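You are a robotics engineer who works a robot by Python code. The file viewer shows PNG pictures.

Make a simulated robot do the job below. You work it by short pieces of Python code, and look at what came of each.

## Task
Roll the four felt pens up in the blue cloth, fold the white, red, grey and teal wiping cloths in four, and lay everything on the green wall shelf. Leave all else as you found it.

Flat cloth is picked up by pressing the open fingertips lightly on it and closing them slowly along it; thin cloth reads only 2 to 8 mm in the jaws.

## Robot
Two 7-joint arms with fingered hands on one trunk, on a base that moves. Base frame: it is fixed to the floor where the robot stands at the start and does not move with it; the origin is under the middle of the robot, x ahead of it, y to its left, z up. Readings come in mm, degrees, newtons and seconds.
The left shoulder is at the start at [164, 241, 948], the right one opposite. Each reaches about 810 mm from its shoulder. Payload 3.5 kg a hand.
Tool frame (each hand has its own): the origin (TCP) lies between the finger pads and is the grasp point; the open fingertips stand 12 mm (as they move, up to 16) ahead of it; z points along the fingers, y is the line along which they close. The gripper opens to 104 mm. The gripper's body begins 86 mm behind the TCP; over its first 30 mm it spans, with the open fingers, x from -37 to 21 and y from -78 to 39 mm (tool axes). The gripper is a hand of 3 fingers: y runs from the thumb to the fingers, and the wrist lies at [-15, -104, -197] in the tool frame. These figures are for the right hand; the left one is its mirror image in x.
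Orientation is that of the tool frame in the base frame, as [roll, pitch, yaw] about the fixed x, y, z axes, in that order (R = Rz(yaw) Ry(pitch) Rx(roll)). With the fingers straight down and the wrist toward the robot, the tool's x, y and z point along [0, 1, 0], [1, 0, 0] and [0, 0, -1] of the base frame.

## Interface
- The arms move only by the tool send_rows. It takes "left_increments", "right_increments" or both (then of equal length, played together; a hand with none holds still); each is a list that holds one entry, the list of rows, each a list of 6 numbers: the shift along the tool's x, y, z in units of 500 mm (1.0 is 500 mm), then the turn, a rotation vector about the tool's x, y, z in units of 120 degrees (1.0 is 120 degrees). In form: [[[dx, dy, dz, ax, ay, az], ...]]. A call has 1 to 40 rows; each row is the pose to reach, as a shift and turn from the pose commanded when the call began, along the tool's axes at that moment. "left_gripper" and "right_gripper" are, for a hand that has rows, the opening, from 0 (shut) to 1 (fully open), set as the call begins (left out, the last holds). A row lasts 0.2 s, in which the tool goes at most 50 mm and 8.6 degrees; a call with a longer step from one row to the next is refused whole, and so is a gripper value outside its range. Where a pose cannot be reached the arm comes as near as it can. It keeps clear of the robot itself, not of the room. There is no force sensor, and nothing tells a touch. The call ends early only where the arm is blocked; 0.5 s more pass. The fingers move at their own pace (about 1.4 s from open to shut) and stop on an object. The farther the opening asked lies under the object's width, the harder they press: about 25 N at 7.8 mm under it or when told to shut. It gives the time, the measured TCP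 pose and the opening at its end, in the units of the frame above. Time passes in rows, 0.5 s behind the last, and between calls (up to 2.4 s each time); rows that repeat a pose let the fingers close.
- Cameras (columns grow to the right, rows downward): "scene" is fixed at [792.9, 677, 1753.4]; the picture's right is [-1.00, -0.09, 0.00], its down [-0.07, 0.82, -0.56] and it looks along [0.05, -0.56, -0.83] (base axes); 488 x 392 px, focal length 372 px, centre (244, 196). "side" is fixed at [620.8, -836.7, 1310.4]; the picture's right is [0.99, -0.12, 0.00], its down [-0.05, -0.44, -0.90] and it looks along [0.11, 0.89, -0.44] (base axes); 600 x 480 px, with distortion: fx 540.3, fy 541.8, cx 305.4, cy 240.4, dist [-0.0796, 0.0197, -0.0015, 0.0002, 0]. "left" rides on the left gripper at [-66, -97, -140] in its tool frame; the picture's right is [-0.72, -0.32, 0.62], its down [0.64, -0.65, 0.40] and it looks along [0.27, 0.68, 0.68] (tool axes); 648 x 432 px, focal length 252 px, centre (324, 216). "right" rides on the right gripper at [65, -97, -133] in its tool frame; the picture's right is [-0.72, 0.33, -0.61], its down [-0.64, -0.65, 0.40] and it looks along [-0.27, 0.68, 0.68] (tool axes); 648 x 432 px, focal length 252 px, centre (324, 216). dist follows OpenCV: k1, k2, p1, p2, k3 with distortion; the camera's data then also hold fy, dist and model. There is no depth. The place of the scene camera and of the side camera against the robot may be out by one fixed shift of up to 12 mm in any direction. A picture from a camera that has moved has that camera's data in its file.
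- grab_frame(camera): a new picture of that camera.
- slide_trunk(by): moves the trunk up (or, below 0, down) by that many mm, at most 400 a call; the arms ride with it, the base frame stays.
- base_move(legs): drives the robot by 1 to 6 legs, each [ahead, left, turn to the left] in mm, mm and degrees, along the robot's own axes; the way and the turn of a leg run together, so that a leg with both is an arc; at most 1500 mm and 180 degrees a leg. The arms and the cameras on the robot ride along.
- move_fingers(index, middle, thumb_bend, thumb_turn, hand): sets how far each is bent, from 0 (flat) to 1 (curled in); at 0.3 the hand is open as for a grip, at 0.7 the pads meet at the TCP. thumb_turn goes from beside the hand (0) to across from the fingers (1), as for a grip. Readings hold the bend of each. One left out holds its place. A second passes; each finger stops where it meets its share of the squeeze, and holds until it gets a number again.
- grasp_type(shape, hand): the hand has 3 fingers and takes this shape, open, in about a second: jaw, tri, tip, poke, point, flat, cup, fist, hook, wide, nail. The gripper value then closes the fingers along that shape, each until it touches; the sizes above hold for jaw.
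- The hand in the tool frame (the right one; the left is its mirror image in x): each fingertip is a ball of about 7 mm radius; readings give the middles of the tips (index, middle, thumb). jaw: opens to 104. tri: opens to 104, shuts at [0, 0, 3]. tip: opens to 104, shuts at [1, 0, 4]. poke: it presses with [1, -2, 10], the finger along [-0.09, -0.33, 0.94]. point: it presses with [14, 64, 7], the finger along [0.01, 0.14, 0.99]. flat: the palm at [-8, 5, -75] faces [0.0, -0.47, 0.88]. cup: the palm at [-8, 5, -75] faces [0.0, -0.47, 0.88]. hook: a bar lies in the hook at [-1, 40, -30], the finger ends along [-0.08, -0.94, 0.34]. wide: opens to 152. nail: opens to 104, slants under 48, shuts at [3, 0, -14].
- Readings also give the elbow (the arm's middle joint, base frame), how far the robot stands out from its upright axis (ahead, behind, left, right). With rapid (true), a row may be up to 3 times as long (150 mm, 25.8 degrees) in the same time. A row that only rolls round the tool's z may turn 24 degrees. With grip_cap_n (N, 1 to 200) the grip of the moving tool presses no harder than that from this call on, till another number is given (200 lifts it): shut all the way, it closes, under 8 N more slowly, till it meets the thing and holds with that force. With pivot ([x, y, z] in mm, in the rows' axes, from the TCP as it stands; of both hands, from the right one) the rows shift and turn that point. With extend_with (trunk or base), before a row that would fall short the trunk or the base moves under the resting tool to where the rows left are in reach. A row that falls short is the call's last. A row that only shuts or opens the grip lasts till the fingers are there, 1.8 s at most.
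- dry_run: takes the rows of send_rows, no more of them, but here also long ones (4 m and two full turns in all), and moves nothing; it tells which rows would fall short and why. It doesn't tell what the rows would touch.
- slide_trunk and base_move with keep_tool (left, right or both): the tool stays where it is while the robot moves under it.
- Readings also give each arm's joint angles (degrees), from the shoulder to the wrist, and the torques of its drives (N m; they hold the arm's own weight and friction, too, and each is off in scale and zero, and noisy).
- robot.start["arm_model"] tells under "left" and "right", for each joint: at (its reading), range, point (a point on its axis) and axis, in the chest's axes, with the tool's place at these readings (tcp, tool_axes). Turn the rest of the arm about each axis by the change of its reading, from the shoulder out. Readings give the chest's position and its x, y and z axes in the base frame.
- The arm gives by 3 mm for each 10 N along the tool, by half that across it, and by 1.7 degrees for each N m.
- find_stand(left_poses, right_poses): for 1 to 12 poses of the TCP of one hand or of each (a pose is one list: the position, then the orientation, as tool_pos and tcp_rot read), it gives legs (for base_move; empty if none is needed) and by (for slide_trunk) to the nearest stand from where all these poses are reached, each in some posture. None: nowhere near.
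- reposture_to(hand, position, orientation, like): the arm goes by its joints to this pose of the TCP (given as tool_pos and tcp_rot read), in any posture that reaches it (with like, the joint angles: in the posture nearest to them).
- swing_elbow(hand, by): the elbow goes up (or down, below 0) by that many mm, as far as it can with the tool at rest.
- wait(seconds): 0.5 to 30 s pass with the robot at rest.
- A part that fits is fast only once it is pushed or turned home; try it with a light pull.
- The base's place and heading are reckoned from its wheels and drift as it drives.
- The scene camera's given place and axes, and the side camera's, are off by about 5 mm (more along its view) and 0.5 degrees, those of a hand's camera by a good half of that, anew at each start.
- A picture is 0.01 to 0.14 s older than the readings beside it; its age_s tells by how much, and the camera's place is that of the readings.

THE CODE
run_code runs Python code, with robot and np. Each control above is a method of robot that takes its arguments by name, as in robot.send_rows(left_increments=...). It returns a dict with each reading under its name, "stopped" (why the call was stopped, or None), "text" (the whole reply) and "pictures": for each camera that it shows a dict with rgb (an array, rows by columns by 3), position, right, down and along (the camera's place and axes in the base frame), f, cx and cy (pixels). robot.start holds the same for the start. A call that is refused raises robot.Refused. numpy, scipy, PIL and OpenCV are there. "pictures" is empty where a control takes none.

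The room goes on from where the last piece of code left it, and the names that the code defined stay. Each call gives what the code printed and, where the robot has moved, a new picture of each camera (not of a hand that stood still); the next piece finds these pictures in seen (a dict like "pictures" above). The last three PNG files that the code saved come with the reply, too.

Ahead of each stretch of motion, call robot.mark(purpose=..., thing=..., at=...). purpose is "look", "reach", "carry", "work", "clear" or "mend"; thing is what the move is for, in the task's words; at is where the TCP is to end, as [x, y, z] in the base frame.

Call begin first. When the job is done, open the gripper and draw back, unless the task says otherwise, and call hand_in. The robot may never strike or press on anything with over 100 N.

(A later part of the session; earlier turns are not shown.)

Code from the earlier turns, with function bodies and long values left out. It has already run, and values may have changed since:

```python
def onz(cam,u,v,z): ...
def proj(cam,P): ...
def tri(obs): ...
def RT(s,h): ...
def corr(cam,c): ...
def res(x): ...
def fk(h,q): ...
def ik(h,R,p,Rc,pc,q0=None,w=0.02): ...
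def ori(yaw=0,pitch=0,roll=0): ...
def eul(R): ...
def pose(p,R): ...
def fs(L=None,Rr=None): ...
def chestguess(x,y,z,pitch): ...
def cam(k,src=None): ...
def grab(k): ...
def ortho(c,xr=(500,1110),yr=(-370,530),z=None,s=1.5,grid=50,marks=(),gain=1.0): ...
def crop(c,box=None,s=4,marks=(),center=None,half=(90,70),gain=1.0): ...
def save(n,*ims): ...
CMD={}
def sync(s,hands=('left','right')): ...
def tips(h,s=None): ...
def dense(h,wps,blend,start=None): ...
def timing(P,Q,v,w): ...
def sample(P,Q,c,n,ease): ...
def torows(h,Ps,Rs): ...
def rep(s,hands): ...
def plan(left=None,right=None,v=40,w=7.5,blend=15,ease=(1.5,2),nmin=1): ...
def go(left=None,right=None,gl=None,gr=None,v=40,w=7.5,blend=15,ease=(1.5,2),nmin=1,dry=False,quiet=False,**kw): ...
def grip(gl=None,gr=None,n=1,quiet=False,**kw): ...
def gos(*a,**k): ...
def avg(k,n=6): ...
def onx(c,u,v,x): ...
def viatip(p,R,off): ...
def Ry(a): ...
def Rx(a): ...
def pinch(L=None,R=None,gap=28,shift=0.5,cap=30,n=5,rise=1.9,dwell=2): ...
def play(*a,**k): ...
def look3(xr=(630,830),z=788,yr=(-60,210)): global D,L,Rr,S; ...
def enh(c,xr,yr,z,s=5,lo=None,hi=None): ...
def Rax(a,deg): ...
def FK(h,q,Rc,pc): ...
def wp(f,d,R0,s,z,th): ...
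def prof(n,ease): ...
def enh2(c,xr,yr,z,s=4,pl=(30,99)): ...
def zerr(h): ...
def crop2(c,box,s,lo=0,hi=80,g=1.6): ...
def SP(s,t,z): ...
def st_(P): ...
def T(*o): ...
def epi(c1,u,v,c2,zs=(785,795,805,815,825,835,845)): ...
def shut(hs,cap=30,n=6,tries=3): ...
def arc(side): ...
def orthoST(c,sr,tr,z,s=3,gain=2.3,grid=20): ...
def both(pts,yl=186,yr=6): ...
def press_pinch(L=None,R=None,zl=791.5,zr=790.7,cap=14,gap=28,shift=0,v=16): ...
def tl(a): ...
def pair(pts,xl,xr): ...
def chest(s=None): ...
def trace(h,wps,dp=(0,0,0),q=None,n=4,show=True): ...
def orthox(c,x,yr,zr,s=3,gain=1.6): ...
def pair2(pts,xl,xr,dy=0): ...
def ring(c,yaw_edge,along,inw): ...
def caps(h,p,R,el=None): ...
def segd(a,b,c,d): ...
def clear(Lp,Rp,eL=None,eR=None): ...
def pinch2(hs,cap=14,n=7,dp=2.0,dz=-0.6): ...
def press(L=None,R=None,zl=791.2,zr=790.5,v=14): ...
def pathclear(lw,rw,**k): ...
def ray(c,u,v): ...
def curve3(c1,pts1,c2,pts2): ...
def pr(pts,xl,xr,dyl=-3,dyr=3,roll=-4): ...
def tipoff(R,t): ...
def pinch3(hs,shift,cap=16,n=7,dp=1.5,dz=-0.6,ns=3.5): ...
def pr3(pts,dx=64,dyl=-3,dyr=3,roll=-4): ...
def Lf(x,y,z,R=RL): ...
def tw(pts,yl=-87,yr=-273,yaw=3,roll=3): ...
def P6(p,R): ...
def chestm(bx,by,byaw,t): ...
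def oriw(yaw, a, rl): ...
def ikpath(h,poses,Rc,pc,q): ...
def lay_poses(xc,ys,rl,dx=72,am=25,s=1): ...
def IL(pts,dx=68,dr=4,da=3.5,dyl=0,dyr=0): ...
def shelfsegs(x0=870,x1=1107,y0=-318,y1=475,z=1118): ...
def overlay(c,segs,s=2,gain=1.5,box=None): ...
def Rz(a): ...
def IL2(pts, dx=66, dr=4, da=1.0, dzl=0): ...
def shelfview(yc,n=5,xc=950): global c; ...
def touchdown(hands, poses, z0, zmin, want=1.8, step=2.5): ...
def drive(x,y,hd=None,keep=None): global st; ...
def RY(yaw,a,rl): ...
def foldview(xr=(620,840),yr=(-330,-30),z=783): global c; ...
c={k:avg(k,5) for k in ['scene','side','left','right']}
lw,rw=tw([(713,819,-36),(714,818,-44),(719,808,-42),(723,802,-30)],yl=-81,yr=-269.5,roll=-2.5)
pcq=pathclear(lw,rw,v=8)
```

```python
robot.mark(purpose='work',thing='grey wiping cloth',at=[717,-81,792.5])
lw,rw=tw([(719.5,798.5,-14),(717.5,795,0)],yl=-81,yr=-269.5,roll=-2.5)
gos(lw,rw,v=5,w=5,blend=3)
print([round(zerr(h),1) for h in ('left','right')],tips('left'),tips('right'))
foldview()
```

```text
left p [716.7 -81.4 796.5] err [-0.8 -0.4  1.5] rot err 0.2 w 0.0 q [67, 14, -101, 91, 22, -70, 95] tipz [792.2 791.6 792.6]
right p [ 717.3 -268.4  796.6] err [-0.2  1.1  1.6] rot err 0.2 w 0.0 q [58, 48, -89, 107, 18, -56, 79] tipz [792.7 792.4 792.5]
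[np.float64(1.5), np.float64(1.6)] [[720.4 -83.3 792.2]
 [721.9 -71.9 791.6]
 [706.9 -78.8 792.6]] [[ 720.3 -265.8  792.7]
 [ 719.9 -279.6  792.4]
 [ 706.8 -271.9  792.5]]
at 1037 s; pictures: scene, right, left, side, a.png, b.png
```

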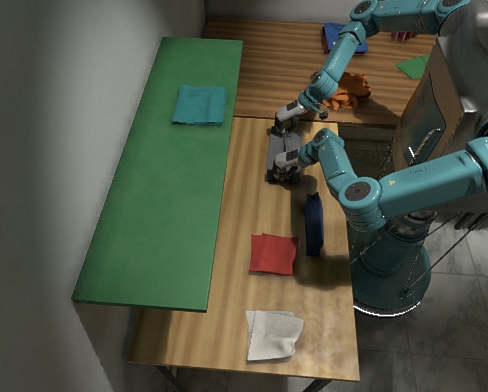

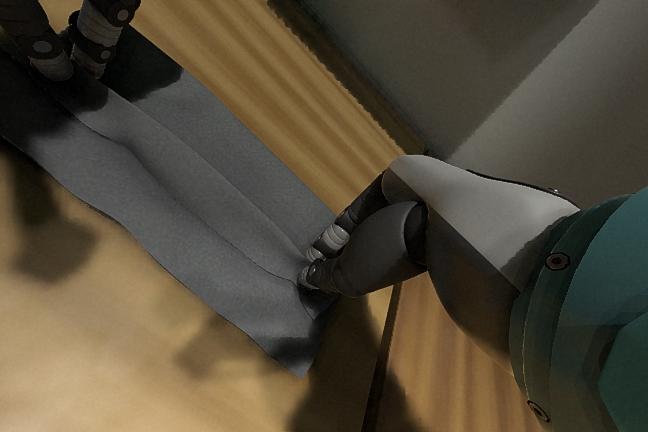

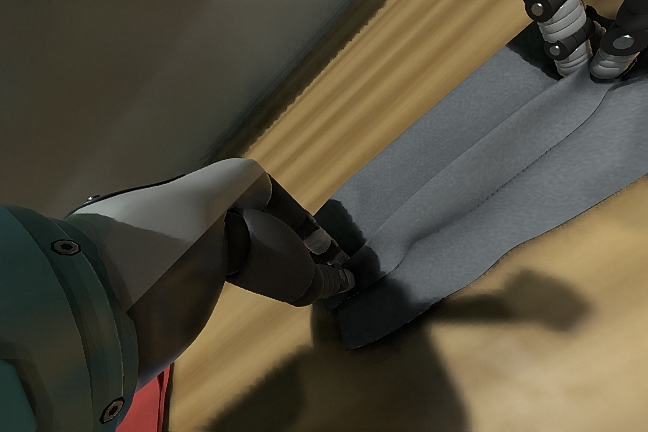

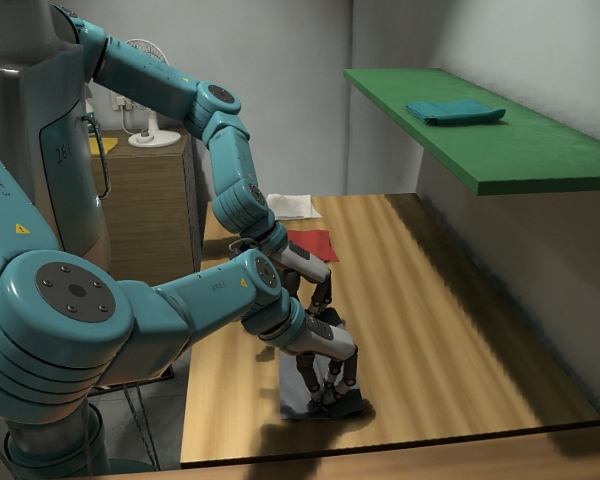

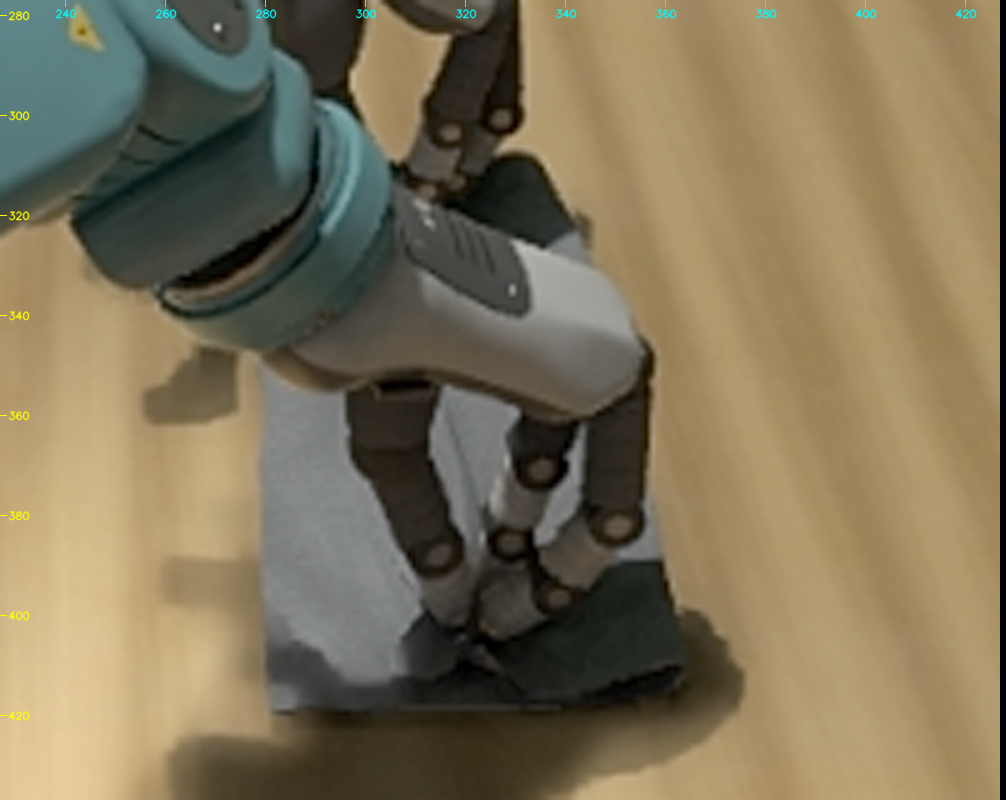

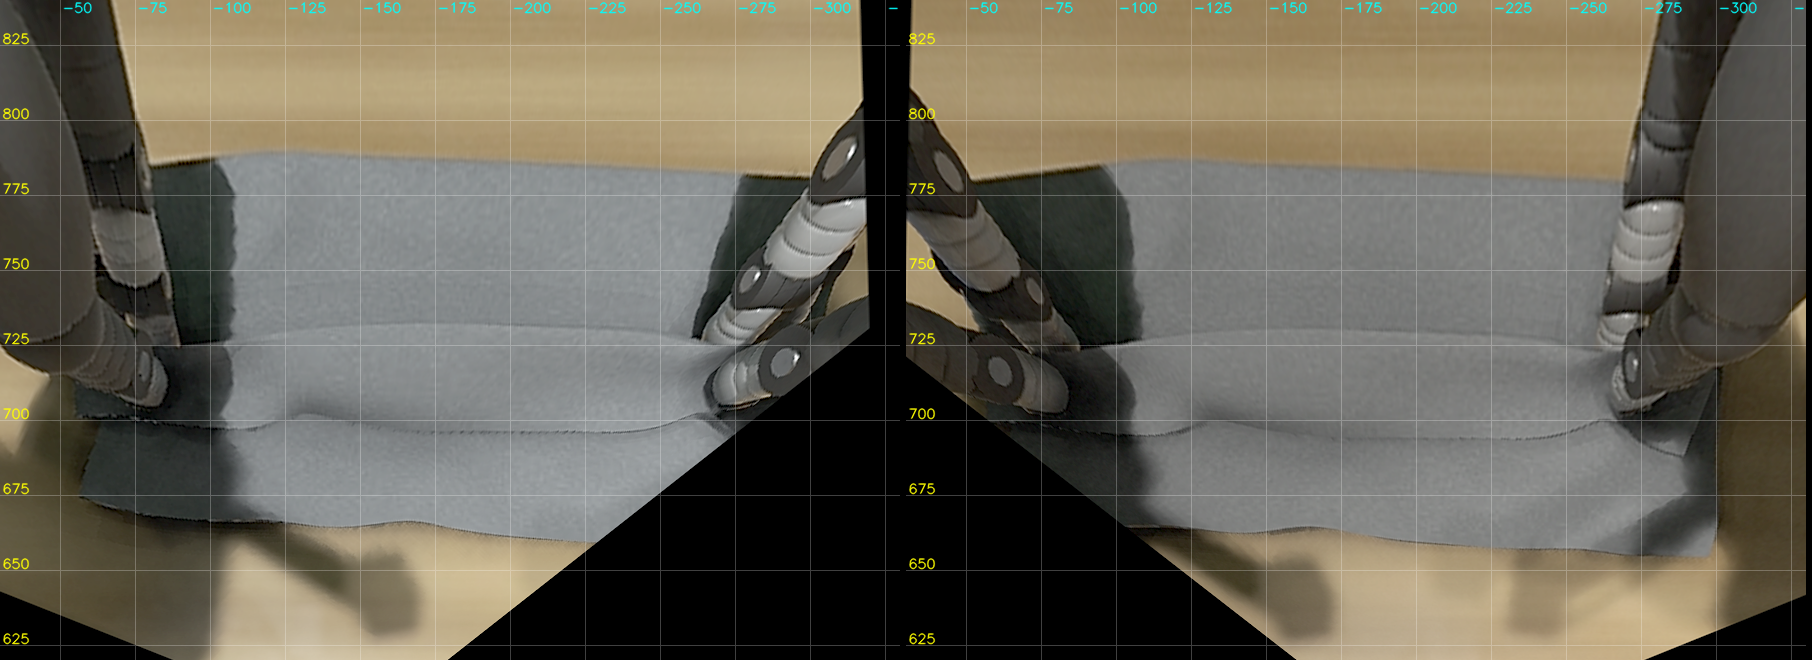

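```python
robot.mark(purpose='work',thing='grey wiping cloth',at=[702,-81,793.5])
lw,rw=tw([(702,793.6,0)],yl=-81,yr=-269.5,roll=-2.5)
gos(lw,rw,gl=30,gr=30,v=5,ease=(0.01,0.01),nmin=3)
print([round(zerr(h),1) for h in ('left','right')],tips('left'),tips('right'))
foldview()
```

```text
left p [701.9 -80.5 794.6] err [-0.1  0.5  1. ] rot err 0.2 w 33.9 q [66, 14, -102, 94, 20, -72, 96] tipz [792.  791.8 793. ]
right p [ 702.  -268.9  794.4] err [0.  0.6 0.8] rot err 0.1 w 30.5 q [57, 49, -91, 110, 16, -57, 81] tipz [790.6 790.3 791.3]
[np.float64(1.0), np.float64(0.8)] [[727.3 -87.5 792. ]
 [729.2 -70.8 791.8]
 [683.8 -79.8 793. ]] [[ 722.8 -261.3  790.6]
 [ 724.4 -278.3  790.3]
 [ 679.6 -270.1  791.3]]
at 1038 s; pictures: scene, right, left, side, a.png, b.png
```

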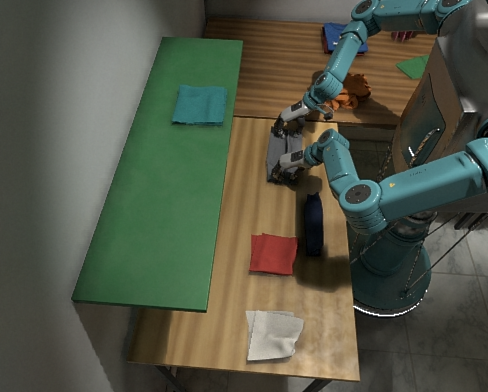

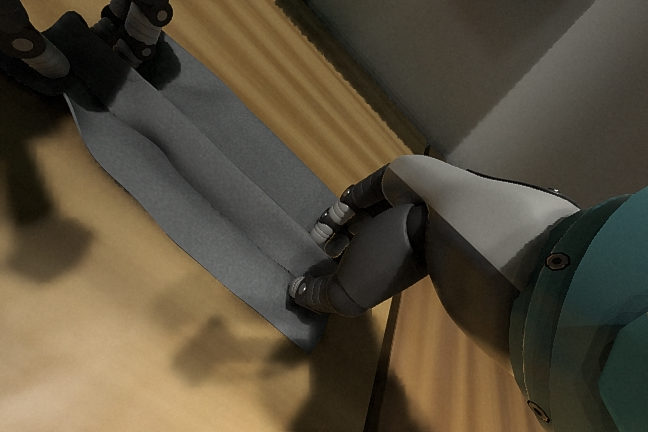

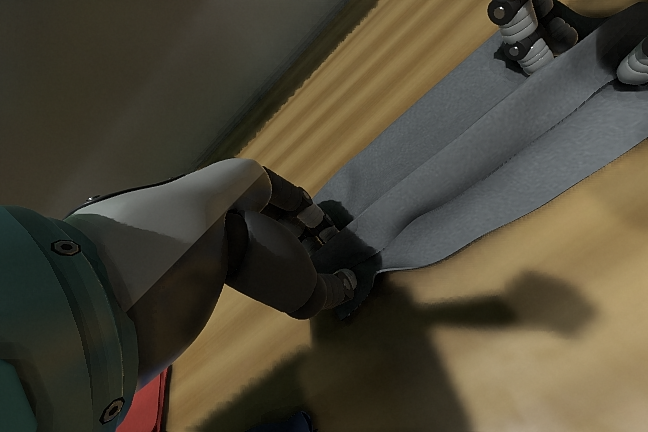

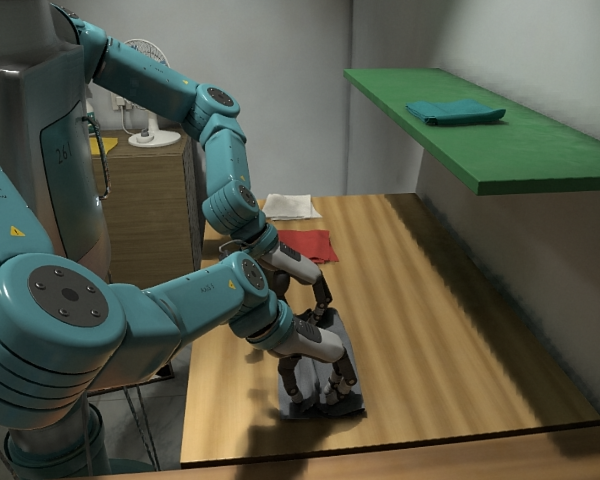

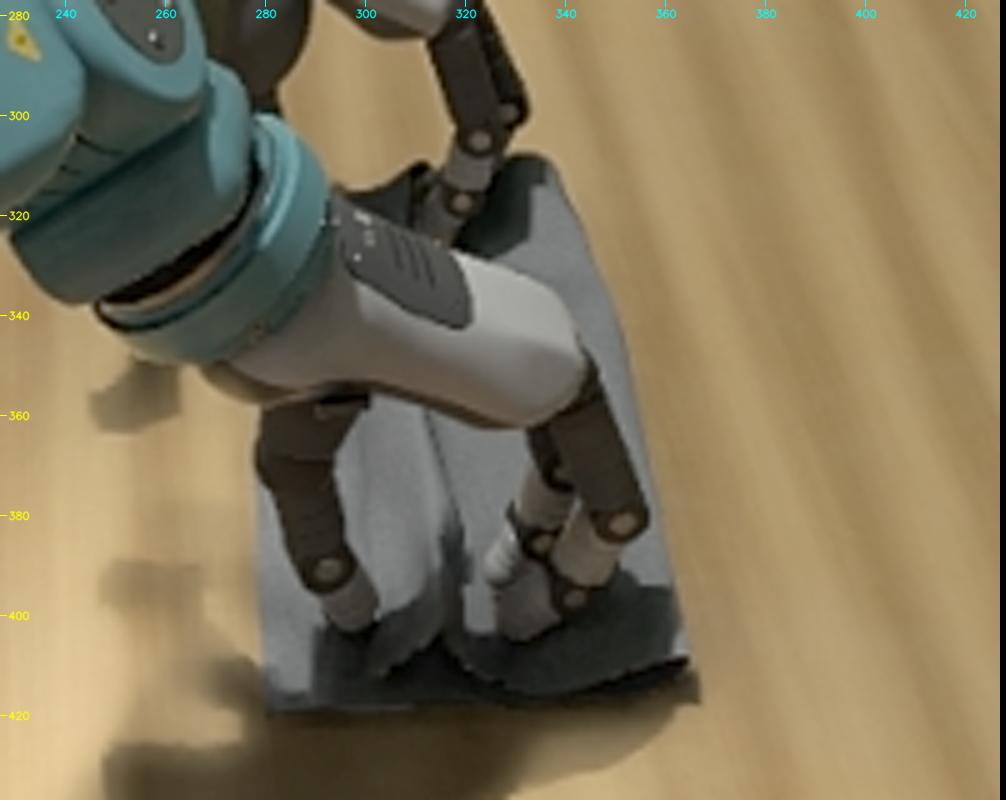

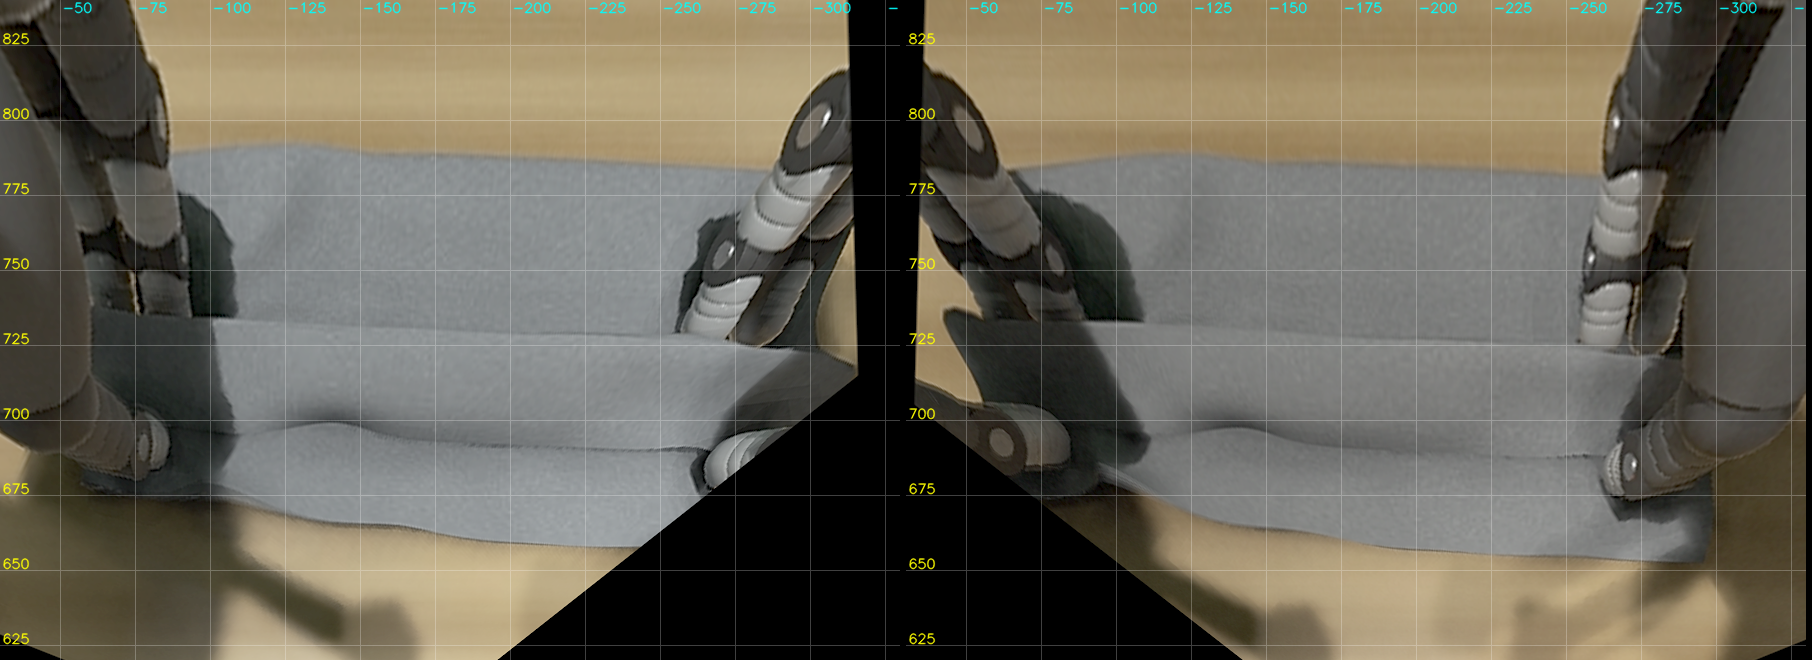

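```python
save('a',crop(c['left'],box=(280,170,480,340),s=5,gain=2.2),crop(c['right'],box=(20,0,220,170),s=5,gain=2.2))
save('b',crop(c['right'],box=(220,200,400,370),s=5,gain=2.2),crop(c['left'],box=(470,0,648,170),s=5,gain=2.2))
```

```text
at 1038 s; pictures: b.png
```

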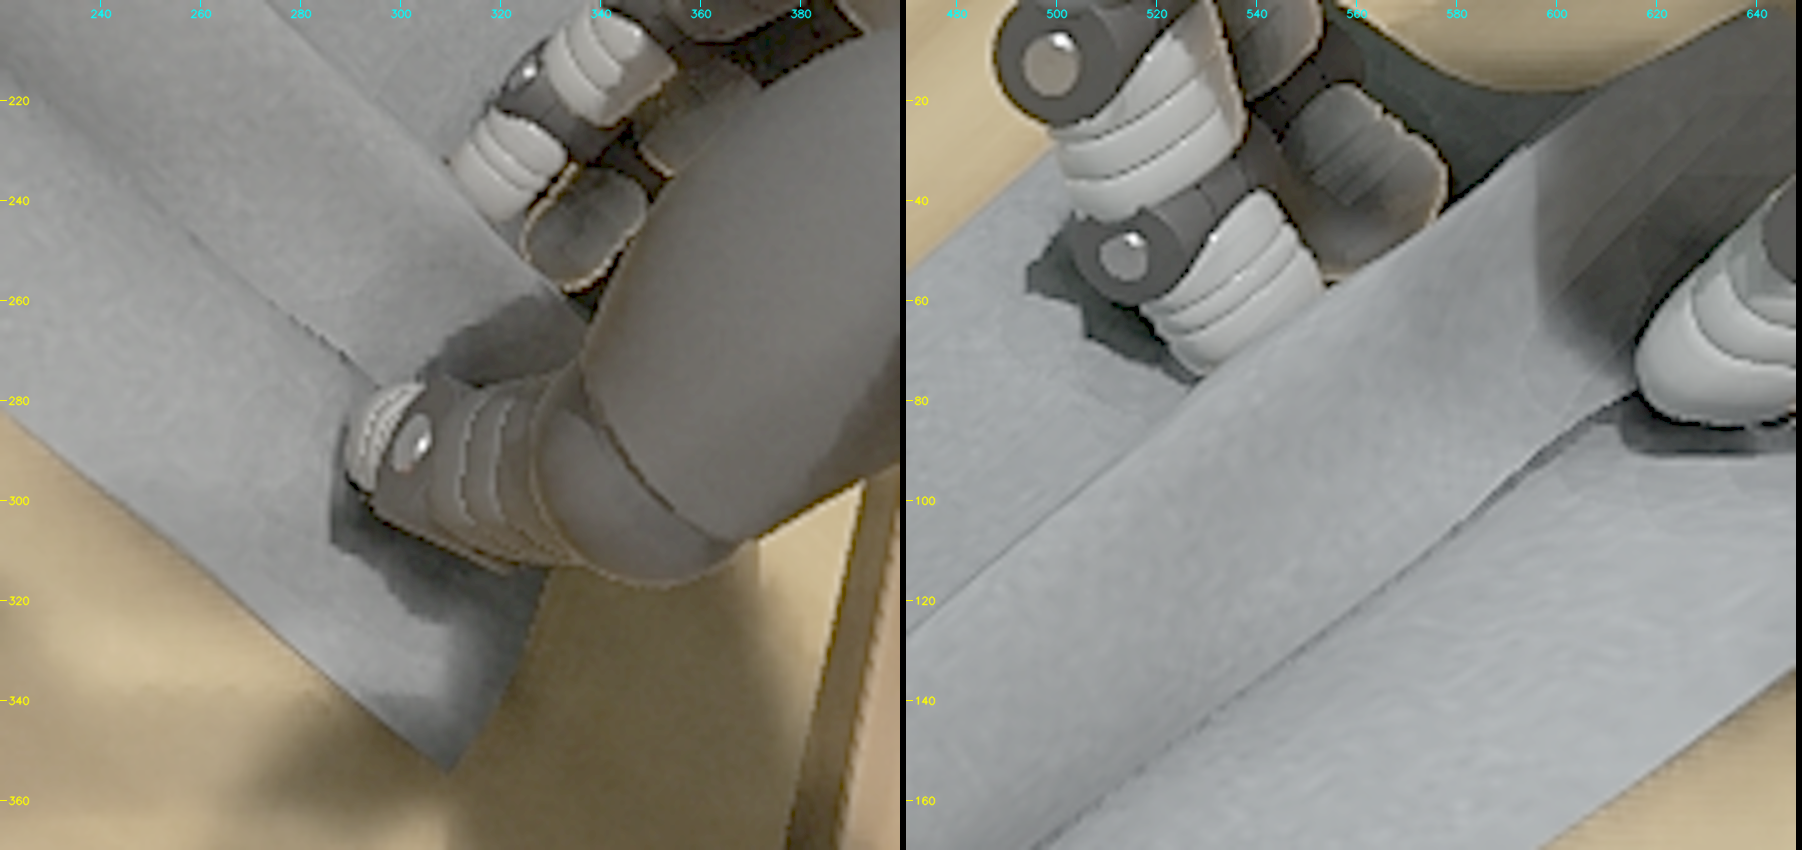

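```python
save('d',crop(c['left'],box=(280,170,480,340),s=4.5,gain=2.6),crop(c['right'],box=(20,0,220,170),s=4.5,gain=2.6))
```

```text
at 1038 s; pictures: d.png
```

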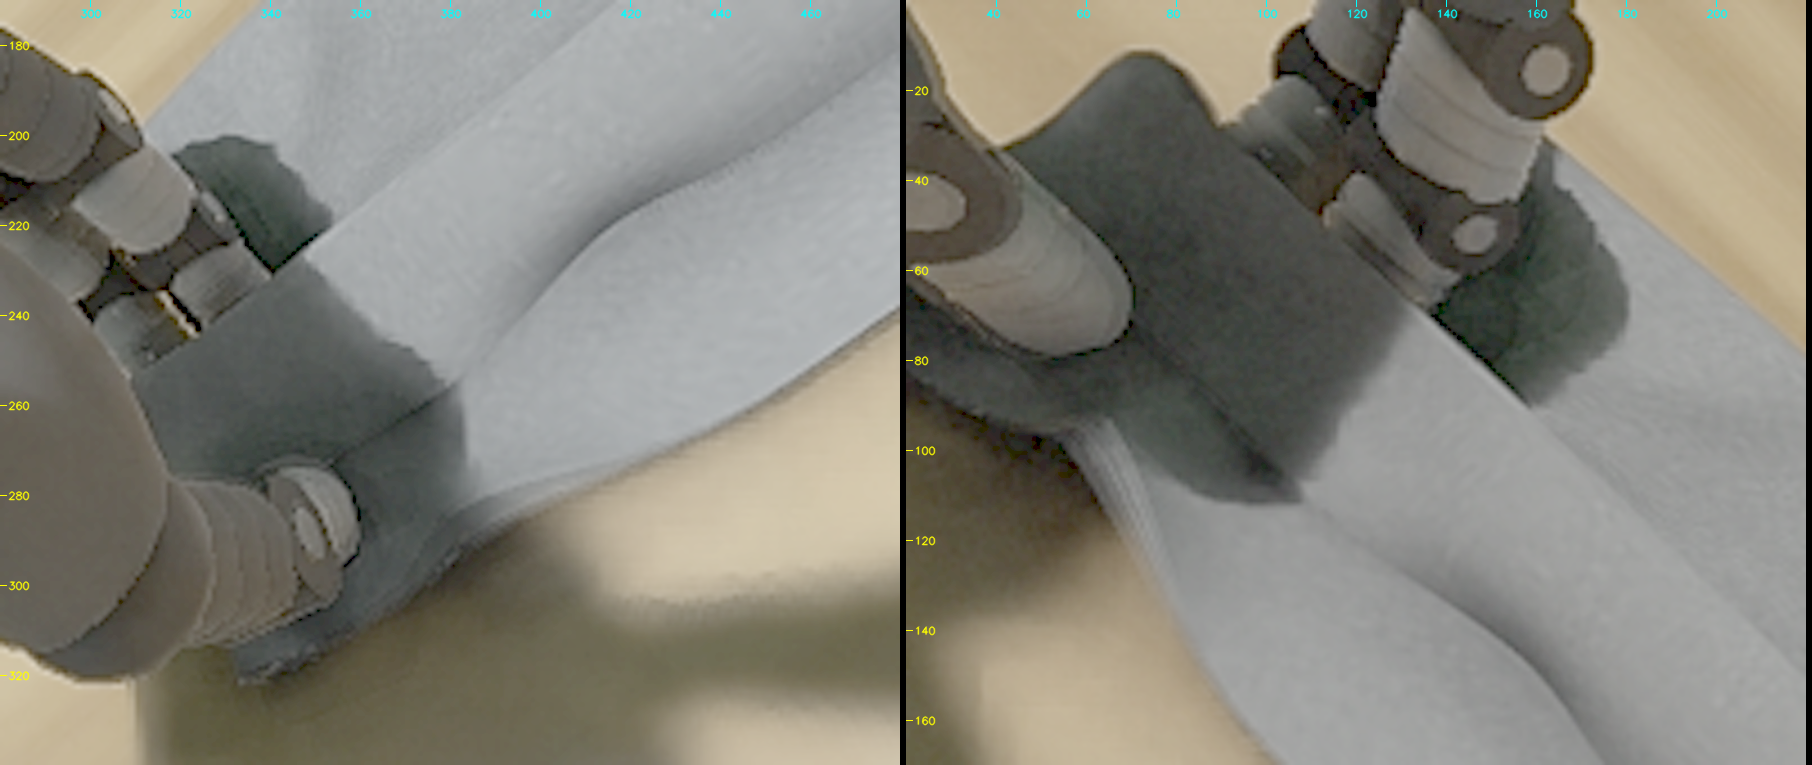

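```python
robot.mark(purpose='clear',thing='grey wiping cloth',at=[706,-90,840])
lw=[((702,-81,812),ori(-3,0,-2.5)),((706,-90,842),ori(-30,0,0))]
rw=[((702,-269.5,812),ori(3,0,2.5)),((706,-258,842),ori(30,0,0))]
print(pathclear(lw,rw,v=18))
gos(lw,rw,gl=40,gr=40,v=18,w=7.5,blend=8)
foldview()
```

```text
(35, 'cam', 'cam', 0)
left p [705.6 -89.5 842.2] err [-0.4  0.5  0.2] rot err 0.1 w 39.8 q [77, 19, -105, 100, 31, -57, 73] tipz [838.2 838.  838.9]
right p [ 705.7 -257.4  842.6] err [-0.3  0.6  0.6] rot err 0.2 w 39.8 q [69, 54, -96, 112, 35, -43, 50] tipz [839.1 838.5 839. ]
at 1040 s; pictures: scene, right, left, side, a.png, b.png
```

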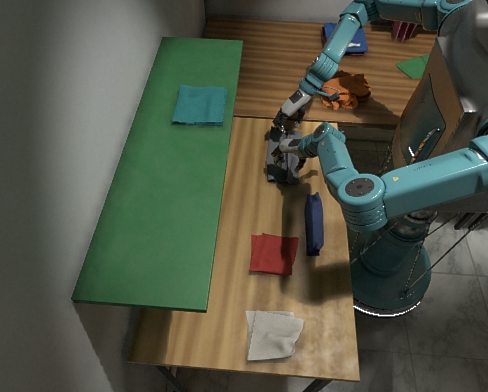

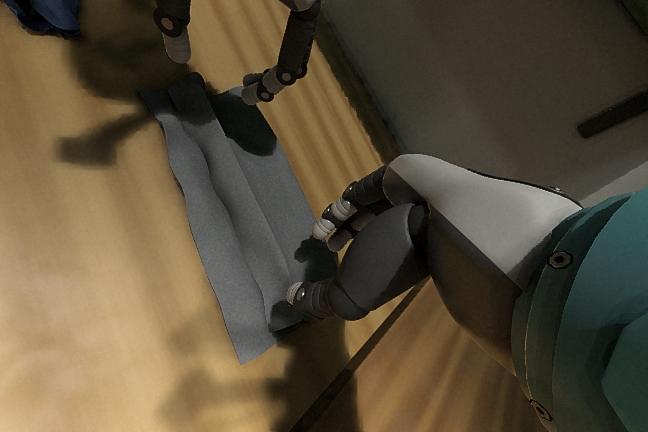

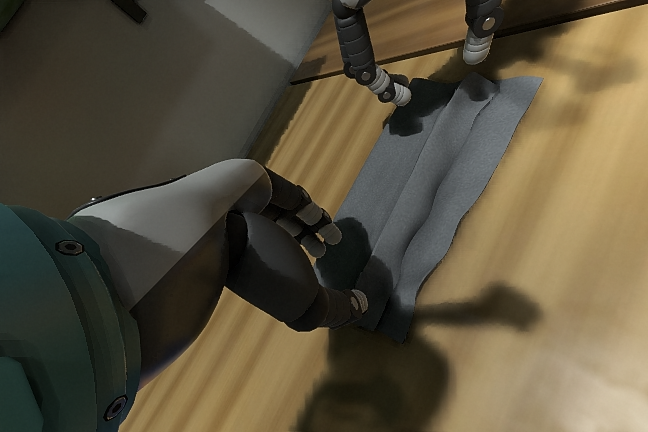

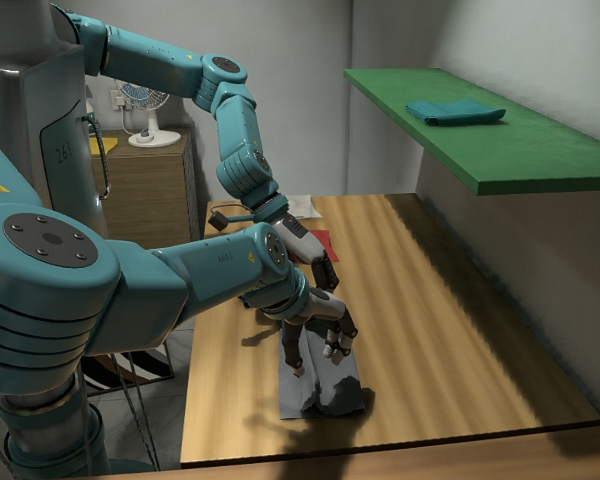

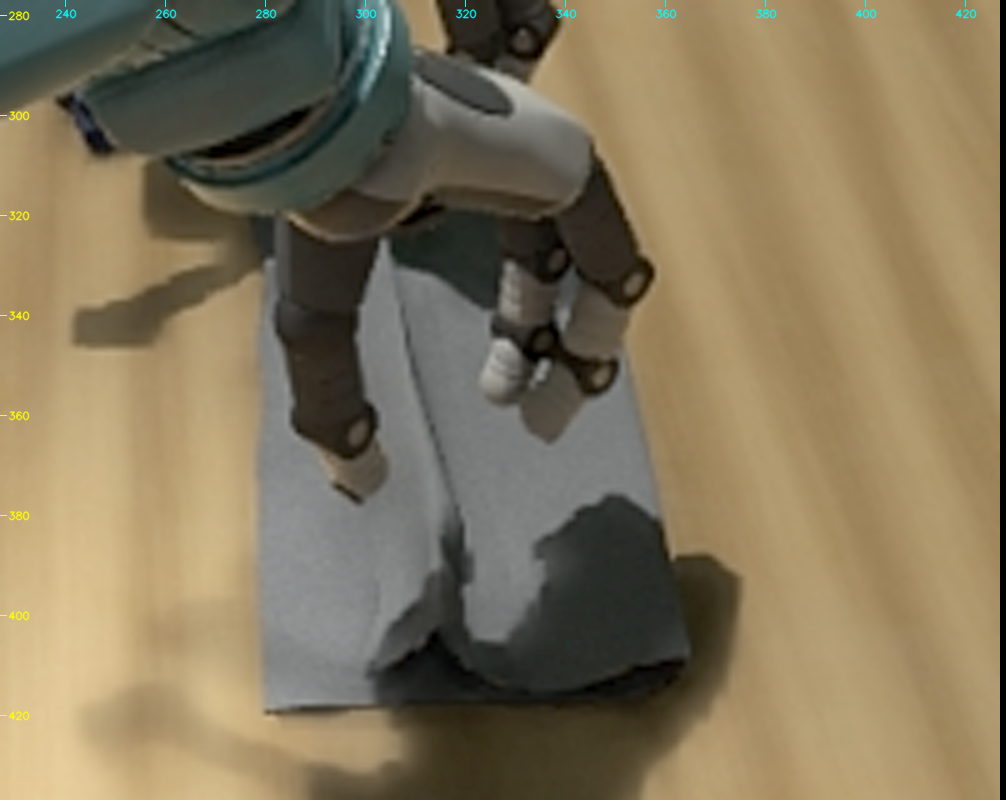

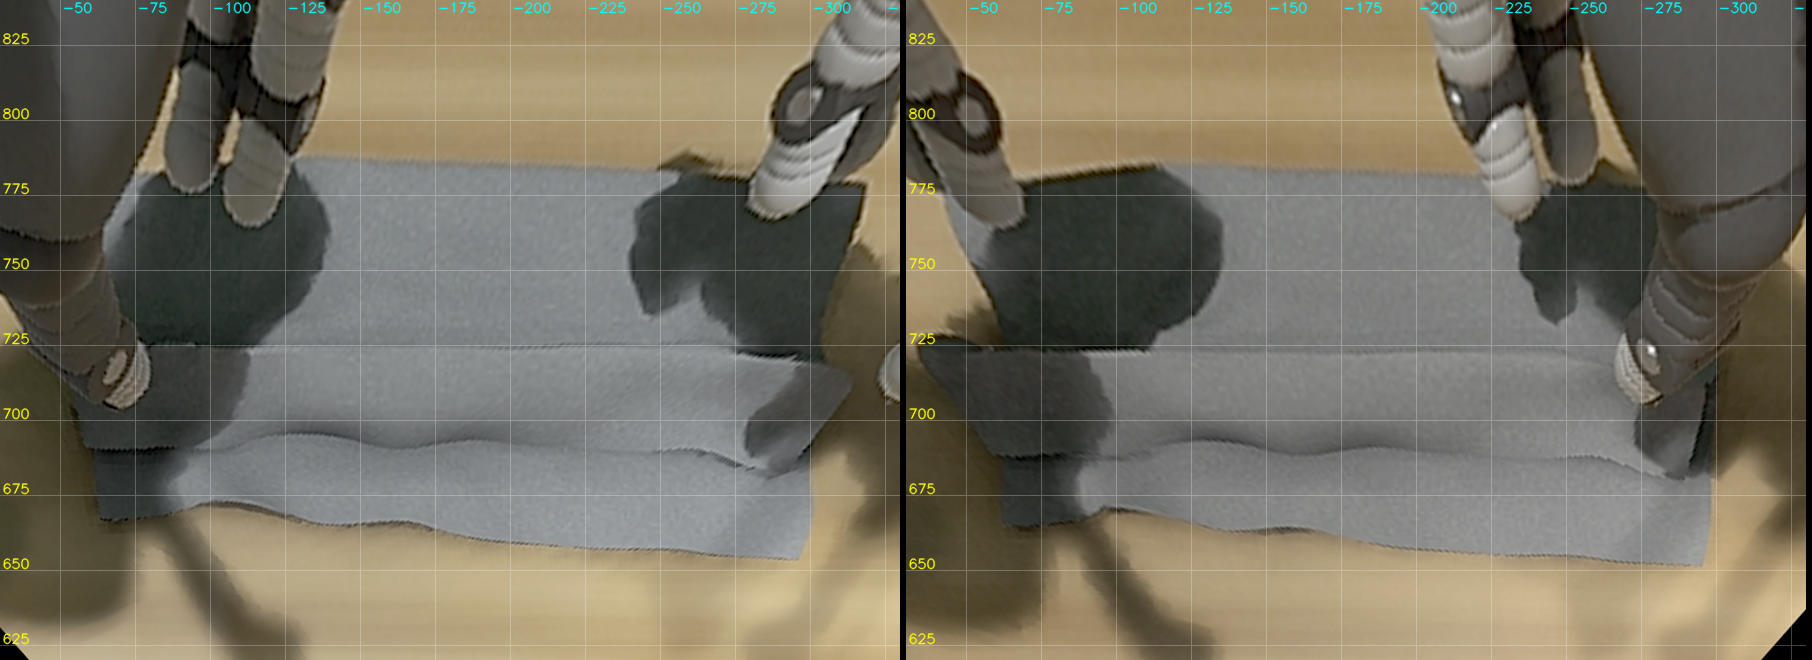

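```python
save('d',crop(c['left'],box=(400,50,560,200),s=5.5,gain=2.2),crop(c['right'],box=(125,55,285,205),s=5.5,gain=2.2))
print(T((c['side'],315,402),(c['left'],474,72)))
```

```text
[ 698.7 -290.4  804.5] s,t,z [ 540.7 -528.7  804.5] [0.3, 0.3]
[ 698.7 -290.4  804.5]
at 1040 s; pictures: d.png
```

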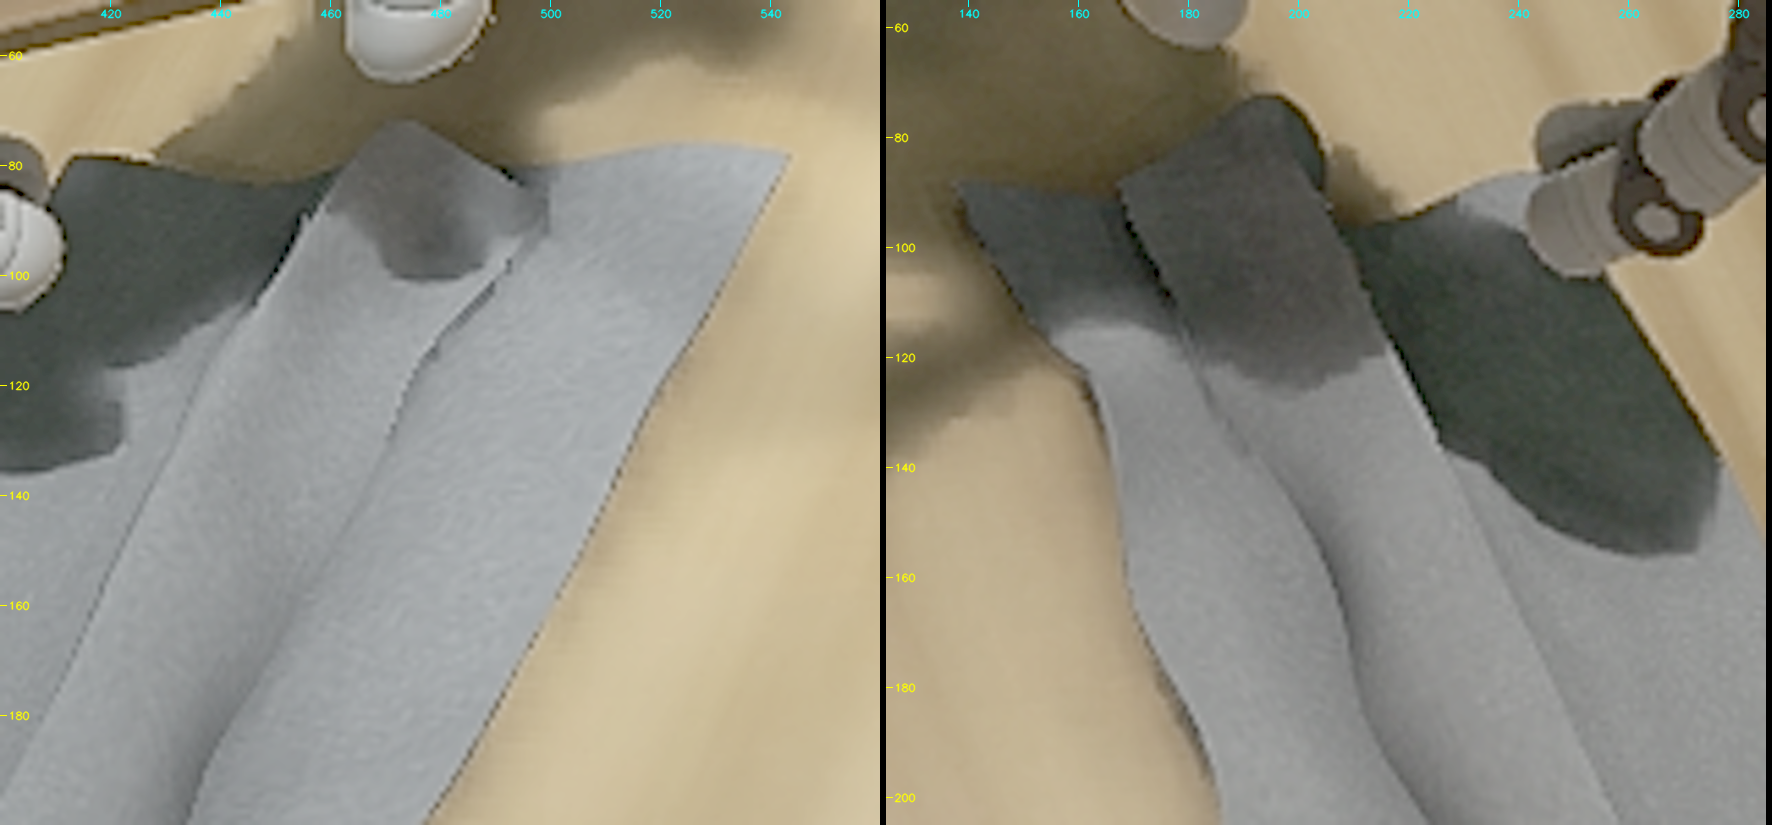

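```python
for yaw in (15,20,25,30):
    for sp in (110,125,140):
        lw=[((722,-175+sp/2,795),ori(-yaw,0,0))]; rw=[((722,-175-sp/2,795),ori(yaw,0,0))]
        print(yaw,sp,pathclear(lw,rw,v=30))
```

```text
15 110 (-9, 'cam', 'cam', 3)
15 125 (6, 'cam', 'cam', 3)
15 140 (21, 'cam', 'cam', 3)
20 110 (12, 'cam', 'cam', 3)
20 125 (27, 'cam', 'cam', 3)
20 140 (42, 'cam', 'cam', 1)
25 110 (26, 'back', 'back', 3)
25 125 (41, 'back', 'back', 3)
25 140 (56, 'back', 'back', 1)
30 110 (19, 'back', 'back', 3)
30 125 (34, 'back', 'back', 3)
30 140 (49, 'back', 'back', 1)
at 1040 s; pictures: none, as the robot has not moved
```

```python
robot.mark(purpose='work',thing='grey wiping cloth',at=[723,-117,792])
RL=ori(-20,0.5,0);RR=ori(20,0.5,0)
lw=[((703,-117.5,822),RL),((703,-117.5,806),RL),((712,-117.5,799),RL),((723.5,-117.5,793.5),RL)]
rw=[((699,-232.5,822),RR),((699,-232.5,806),RR),((708,-232.5,799),RR),((719.5,-232.5,793),RR)]
print(pathclear(lw,rw,v=10))
gos(lw,rw,gl=31,gr=31,v=9,w=6,blend=4)
print([round(zerr(h),1) for h in ('left','right')],tips('left'),tips('right'))
foldview()
```

```text
(18, 'cam', 'cam', 7)
left p [ 722.8 -117.4  794.3] err [-0.7  0.1  0.8] rot err 0.1 w 29.4 q [70, 10, -105, 86, 25, -59, 81] tipz [791.2 791.1 790.6]
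right p [ 719.1 -231.4  793.2] err [-0.4  1.1  0.2] rot err 0.2 w 32.8 q [62, 44, -93, 104, 22, -49, 65] tipz [789.4 789.3 790.8]
[np.float64(0.8), np.float64(0.2)] [[ 742.3 -130.5  791.2]
 [ 747.8 -115.4  791.1]
 [ 700.9 -109.6  790.6]] [[ 738.1 -218.2  789.4]
 [ 744.6 -233.9  789.3]
 [ 697.7 -238.3  790.8]]
at 1042 s; pictures: scene, right, left, side, a.png, b.png
```

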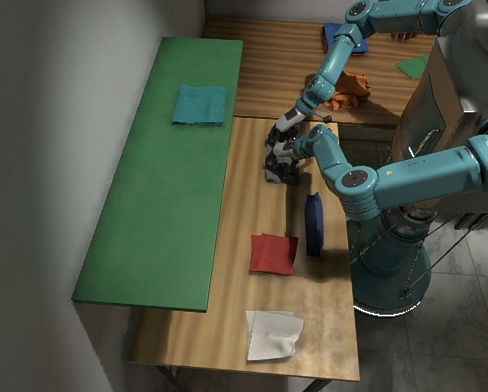

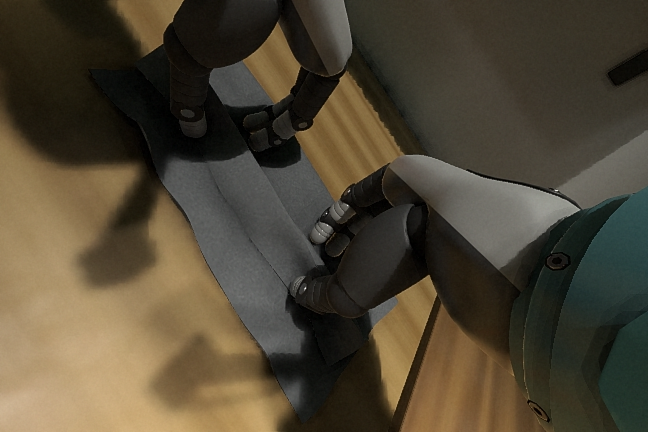

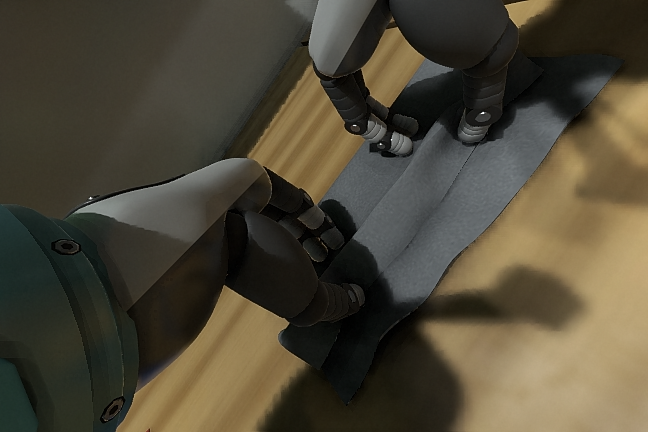

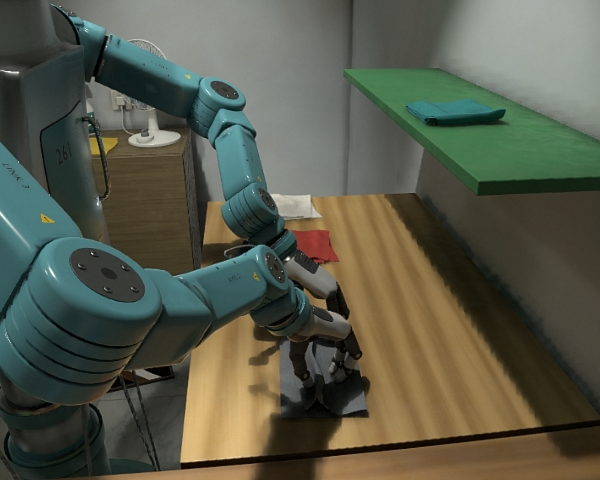

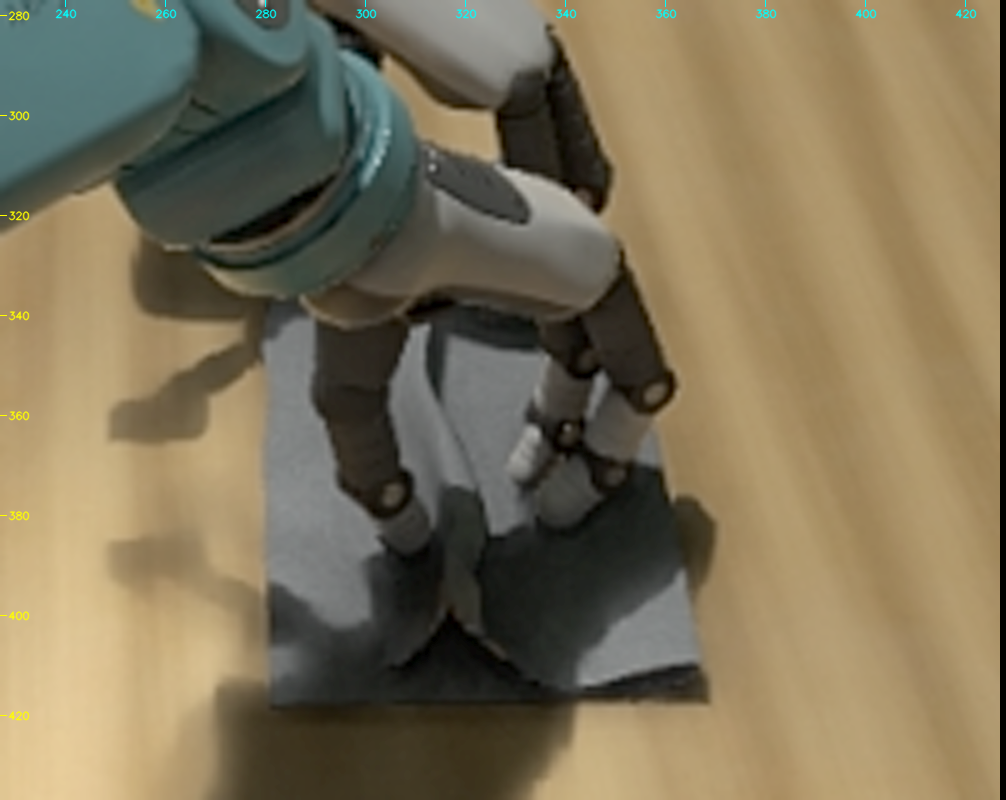

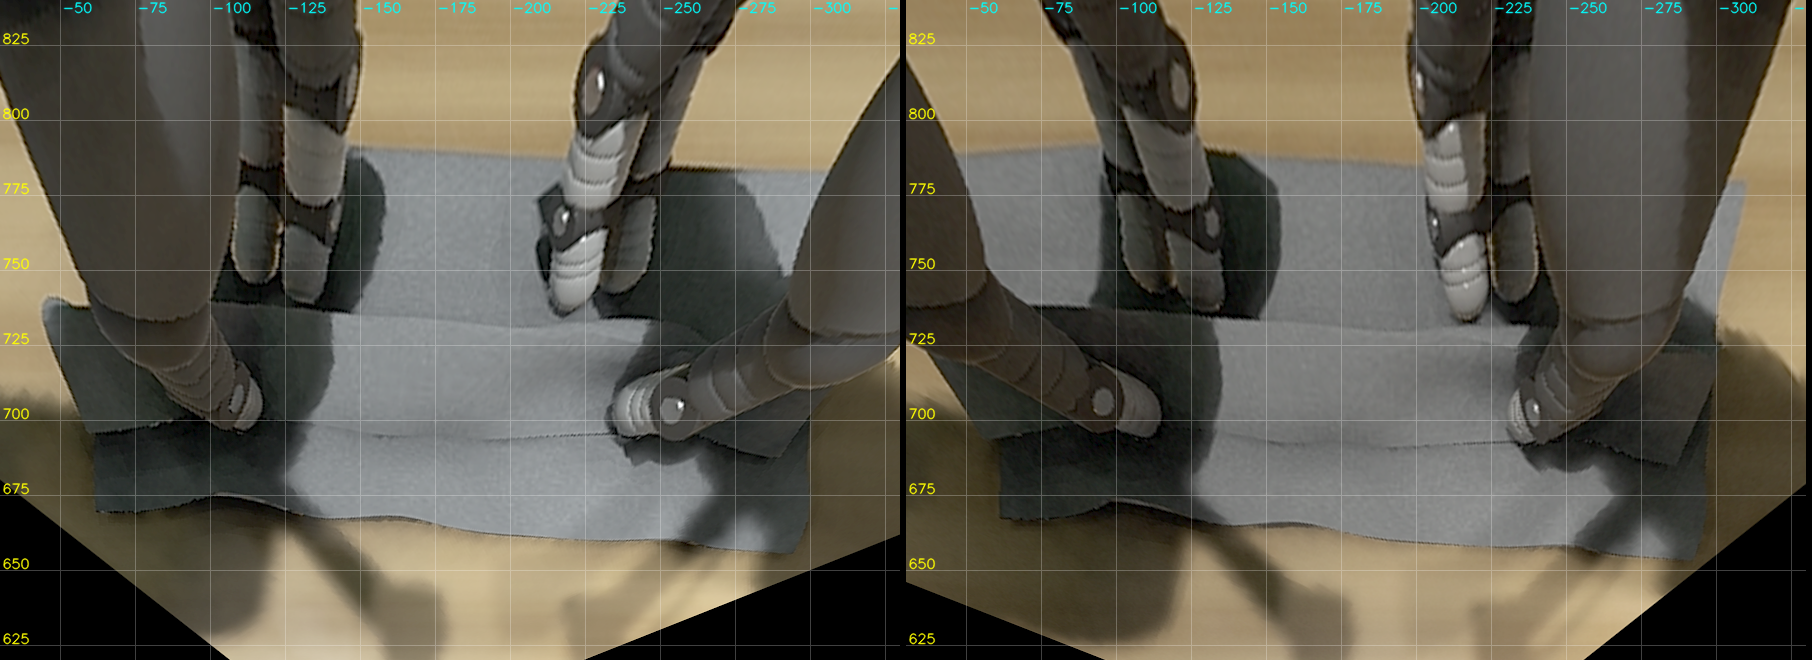

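```python
robot.mark(purpose='work',thing='grey wiping cloth',at=[727,-117,791.5])
lw=[((723.5,-117.5,803),RL),((731,-117.5,811),RL),((732,-117.5,803),RL),((726,-117.5,791.6),RL)]
rw=[((719.5,-232.5,803),RR),((727.5,-232.5,811),RR),((728.5,-232.5,803),RR),((722.5,-232.5,791.0),RR)]
gos(lw,rw,v=6,w=6,blend=3)
print([round(zerr(h),1) for h in ('left','right')],tips('left'),tips('right'))
foldview()
```

```text
left p [ 726.2 -117.6  794. ] err [ 0.2 -0.1  2.4] rot err 0.1 w 29.7 q [70, 10, -104, 85, 25, -59, 80] tipz [789.5 790.8 790.3]
right p [ 722.6 -231.7  792.9] err [0.1 0.8 1.9] rot err 0.1 w 32.2 q [62, 44, -94, 103, 23, -48, 65] tipz [789.2 789.  790.3]
[np.float64(2.4), np.float64(1.9)] [[ 745.6 -131.5  789.5]
 [ 751.2 -115.6  790.8]
 [ 704.3 -109.8  790.3]] [[ 741.6 -218.5  789.2]
 [ 748.1 -234.2  789. ]
 [ 702.8 -239.1  790.3]]
at 1045 s; pictures: scene, right, left, side, a.png, b.png
```

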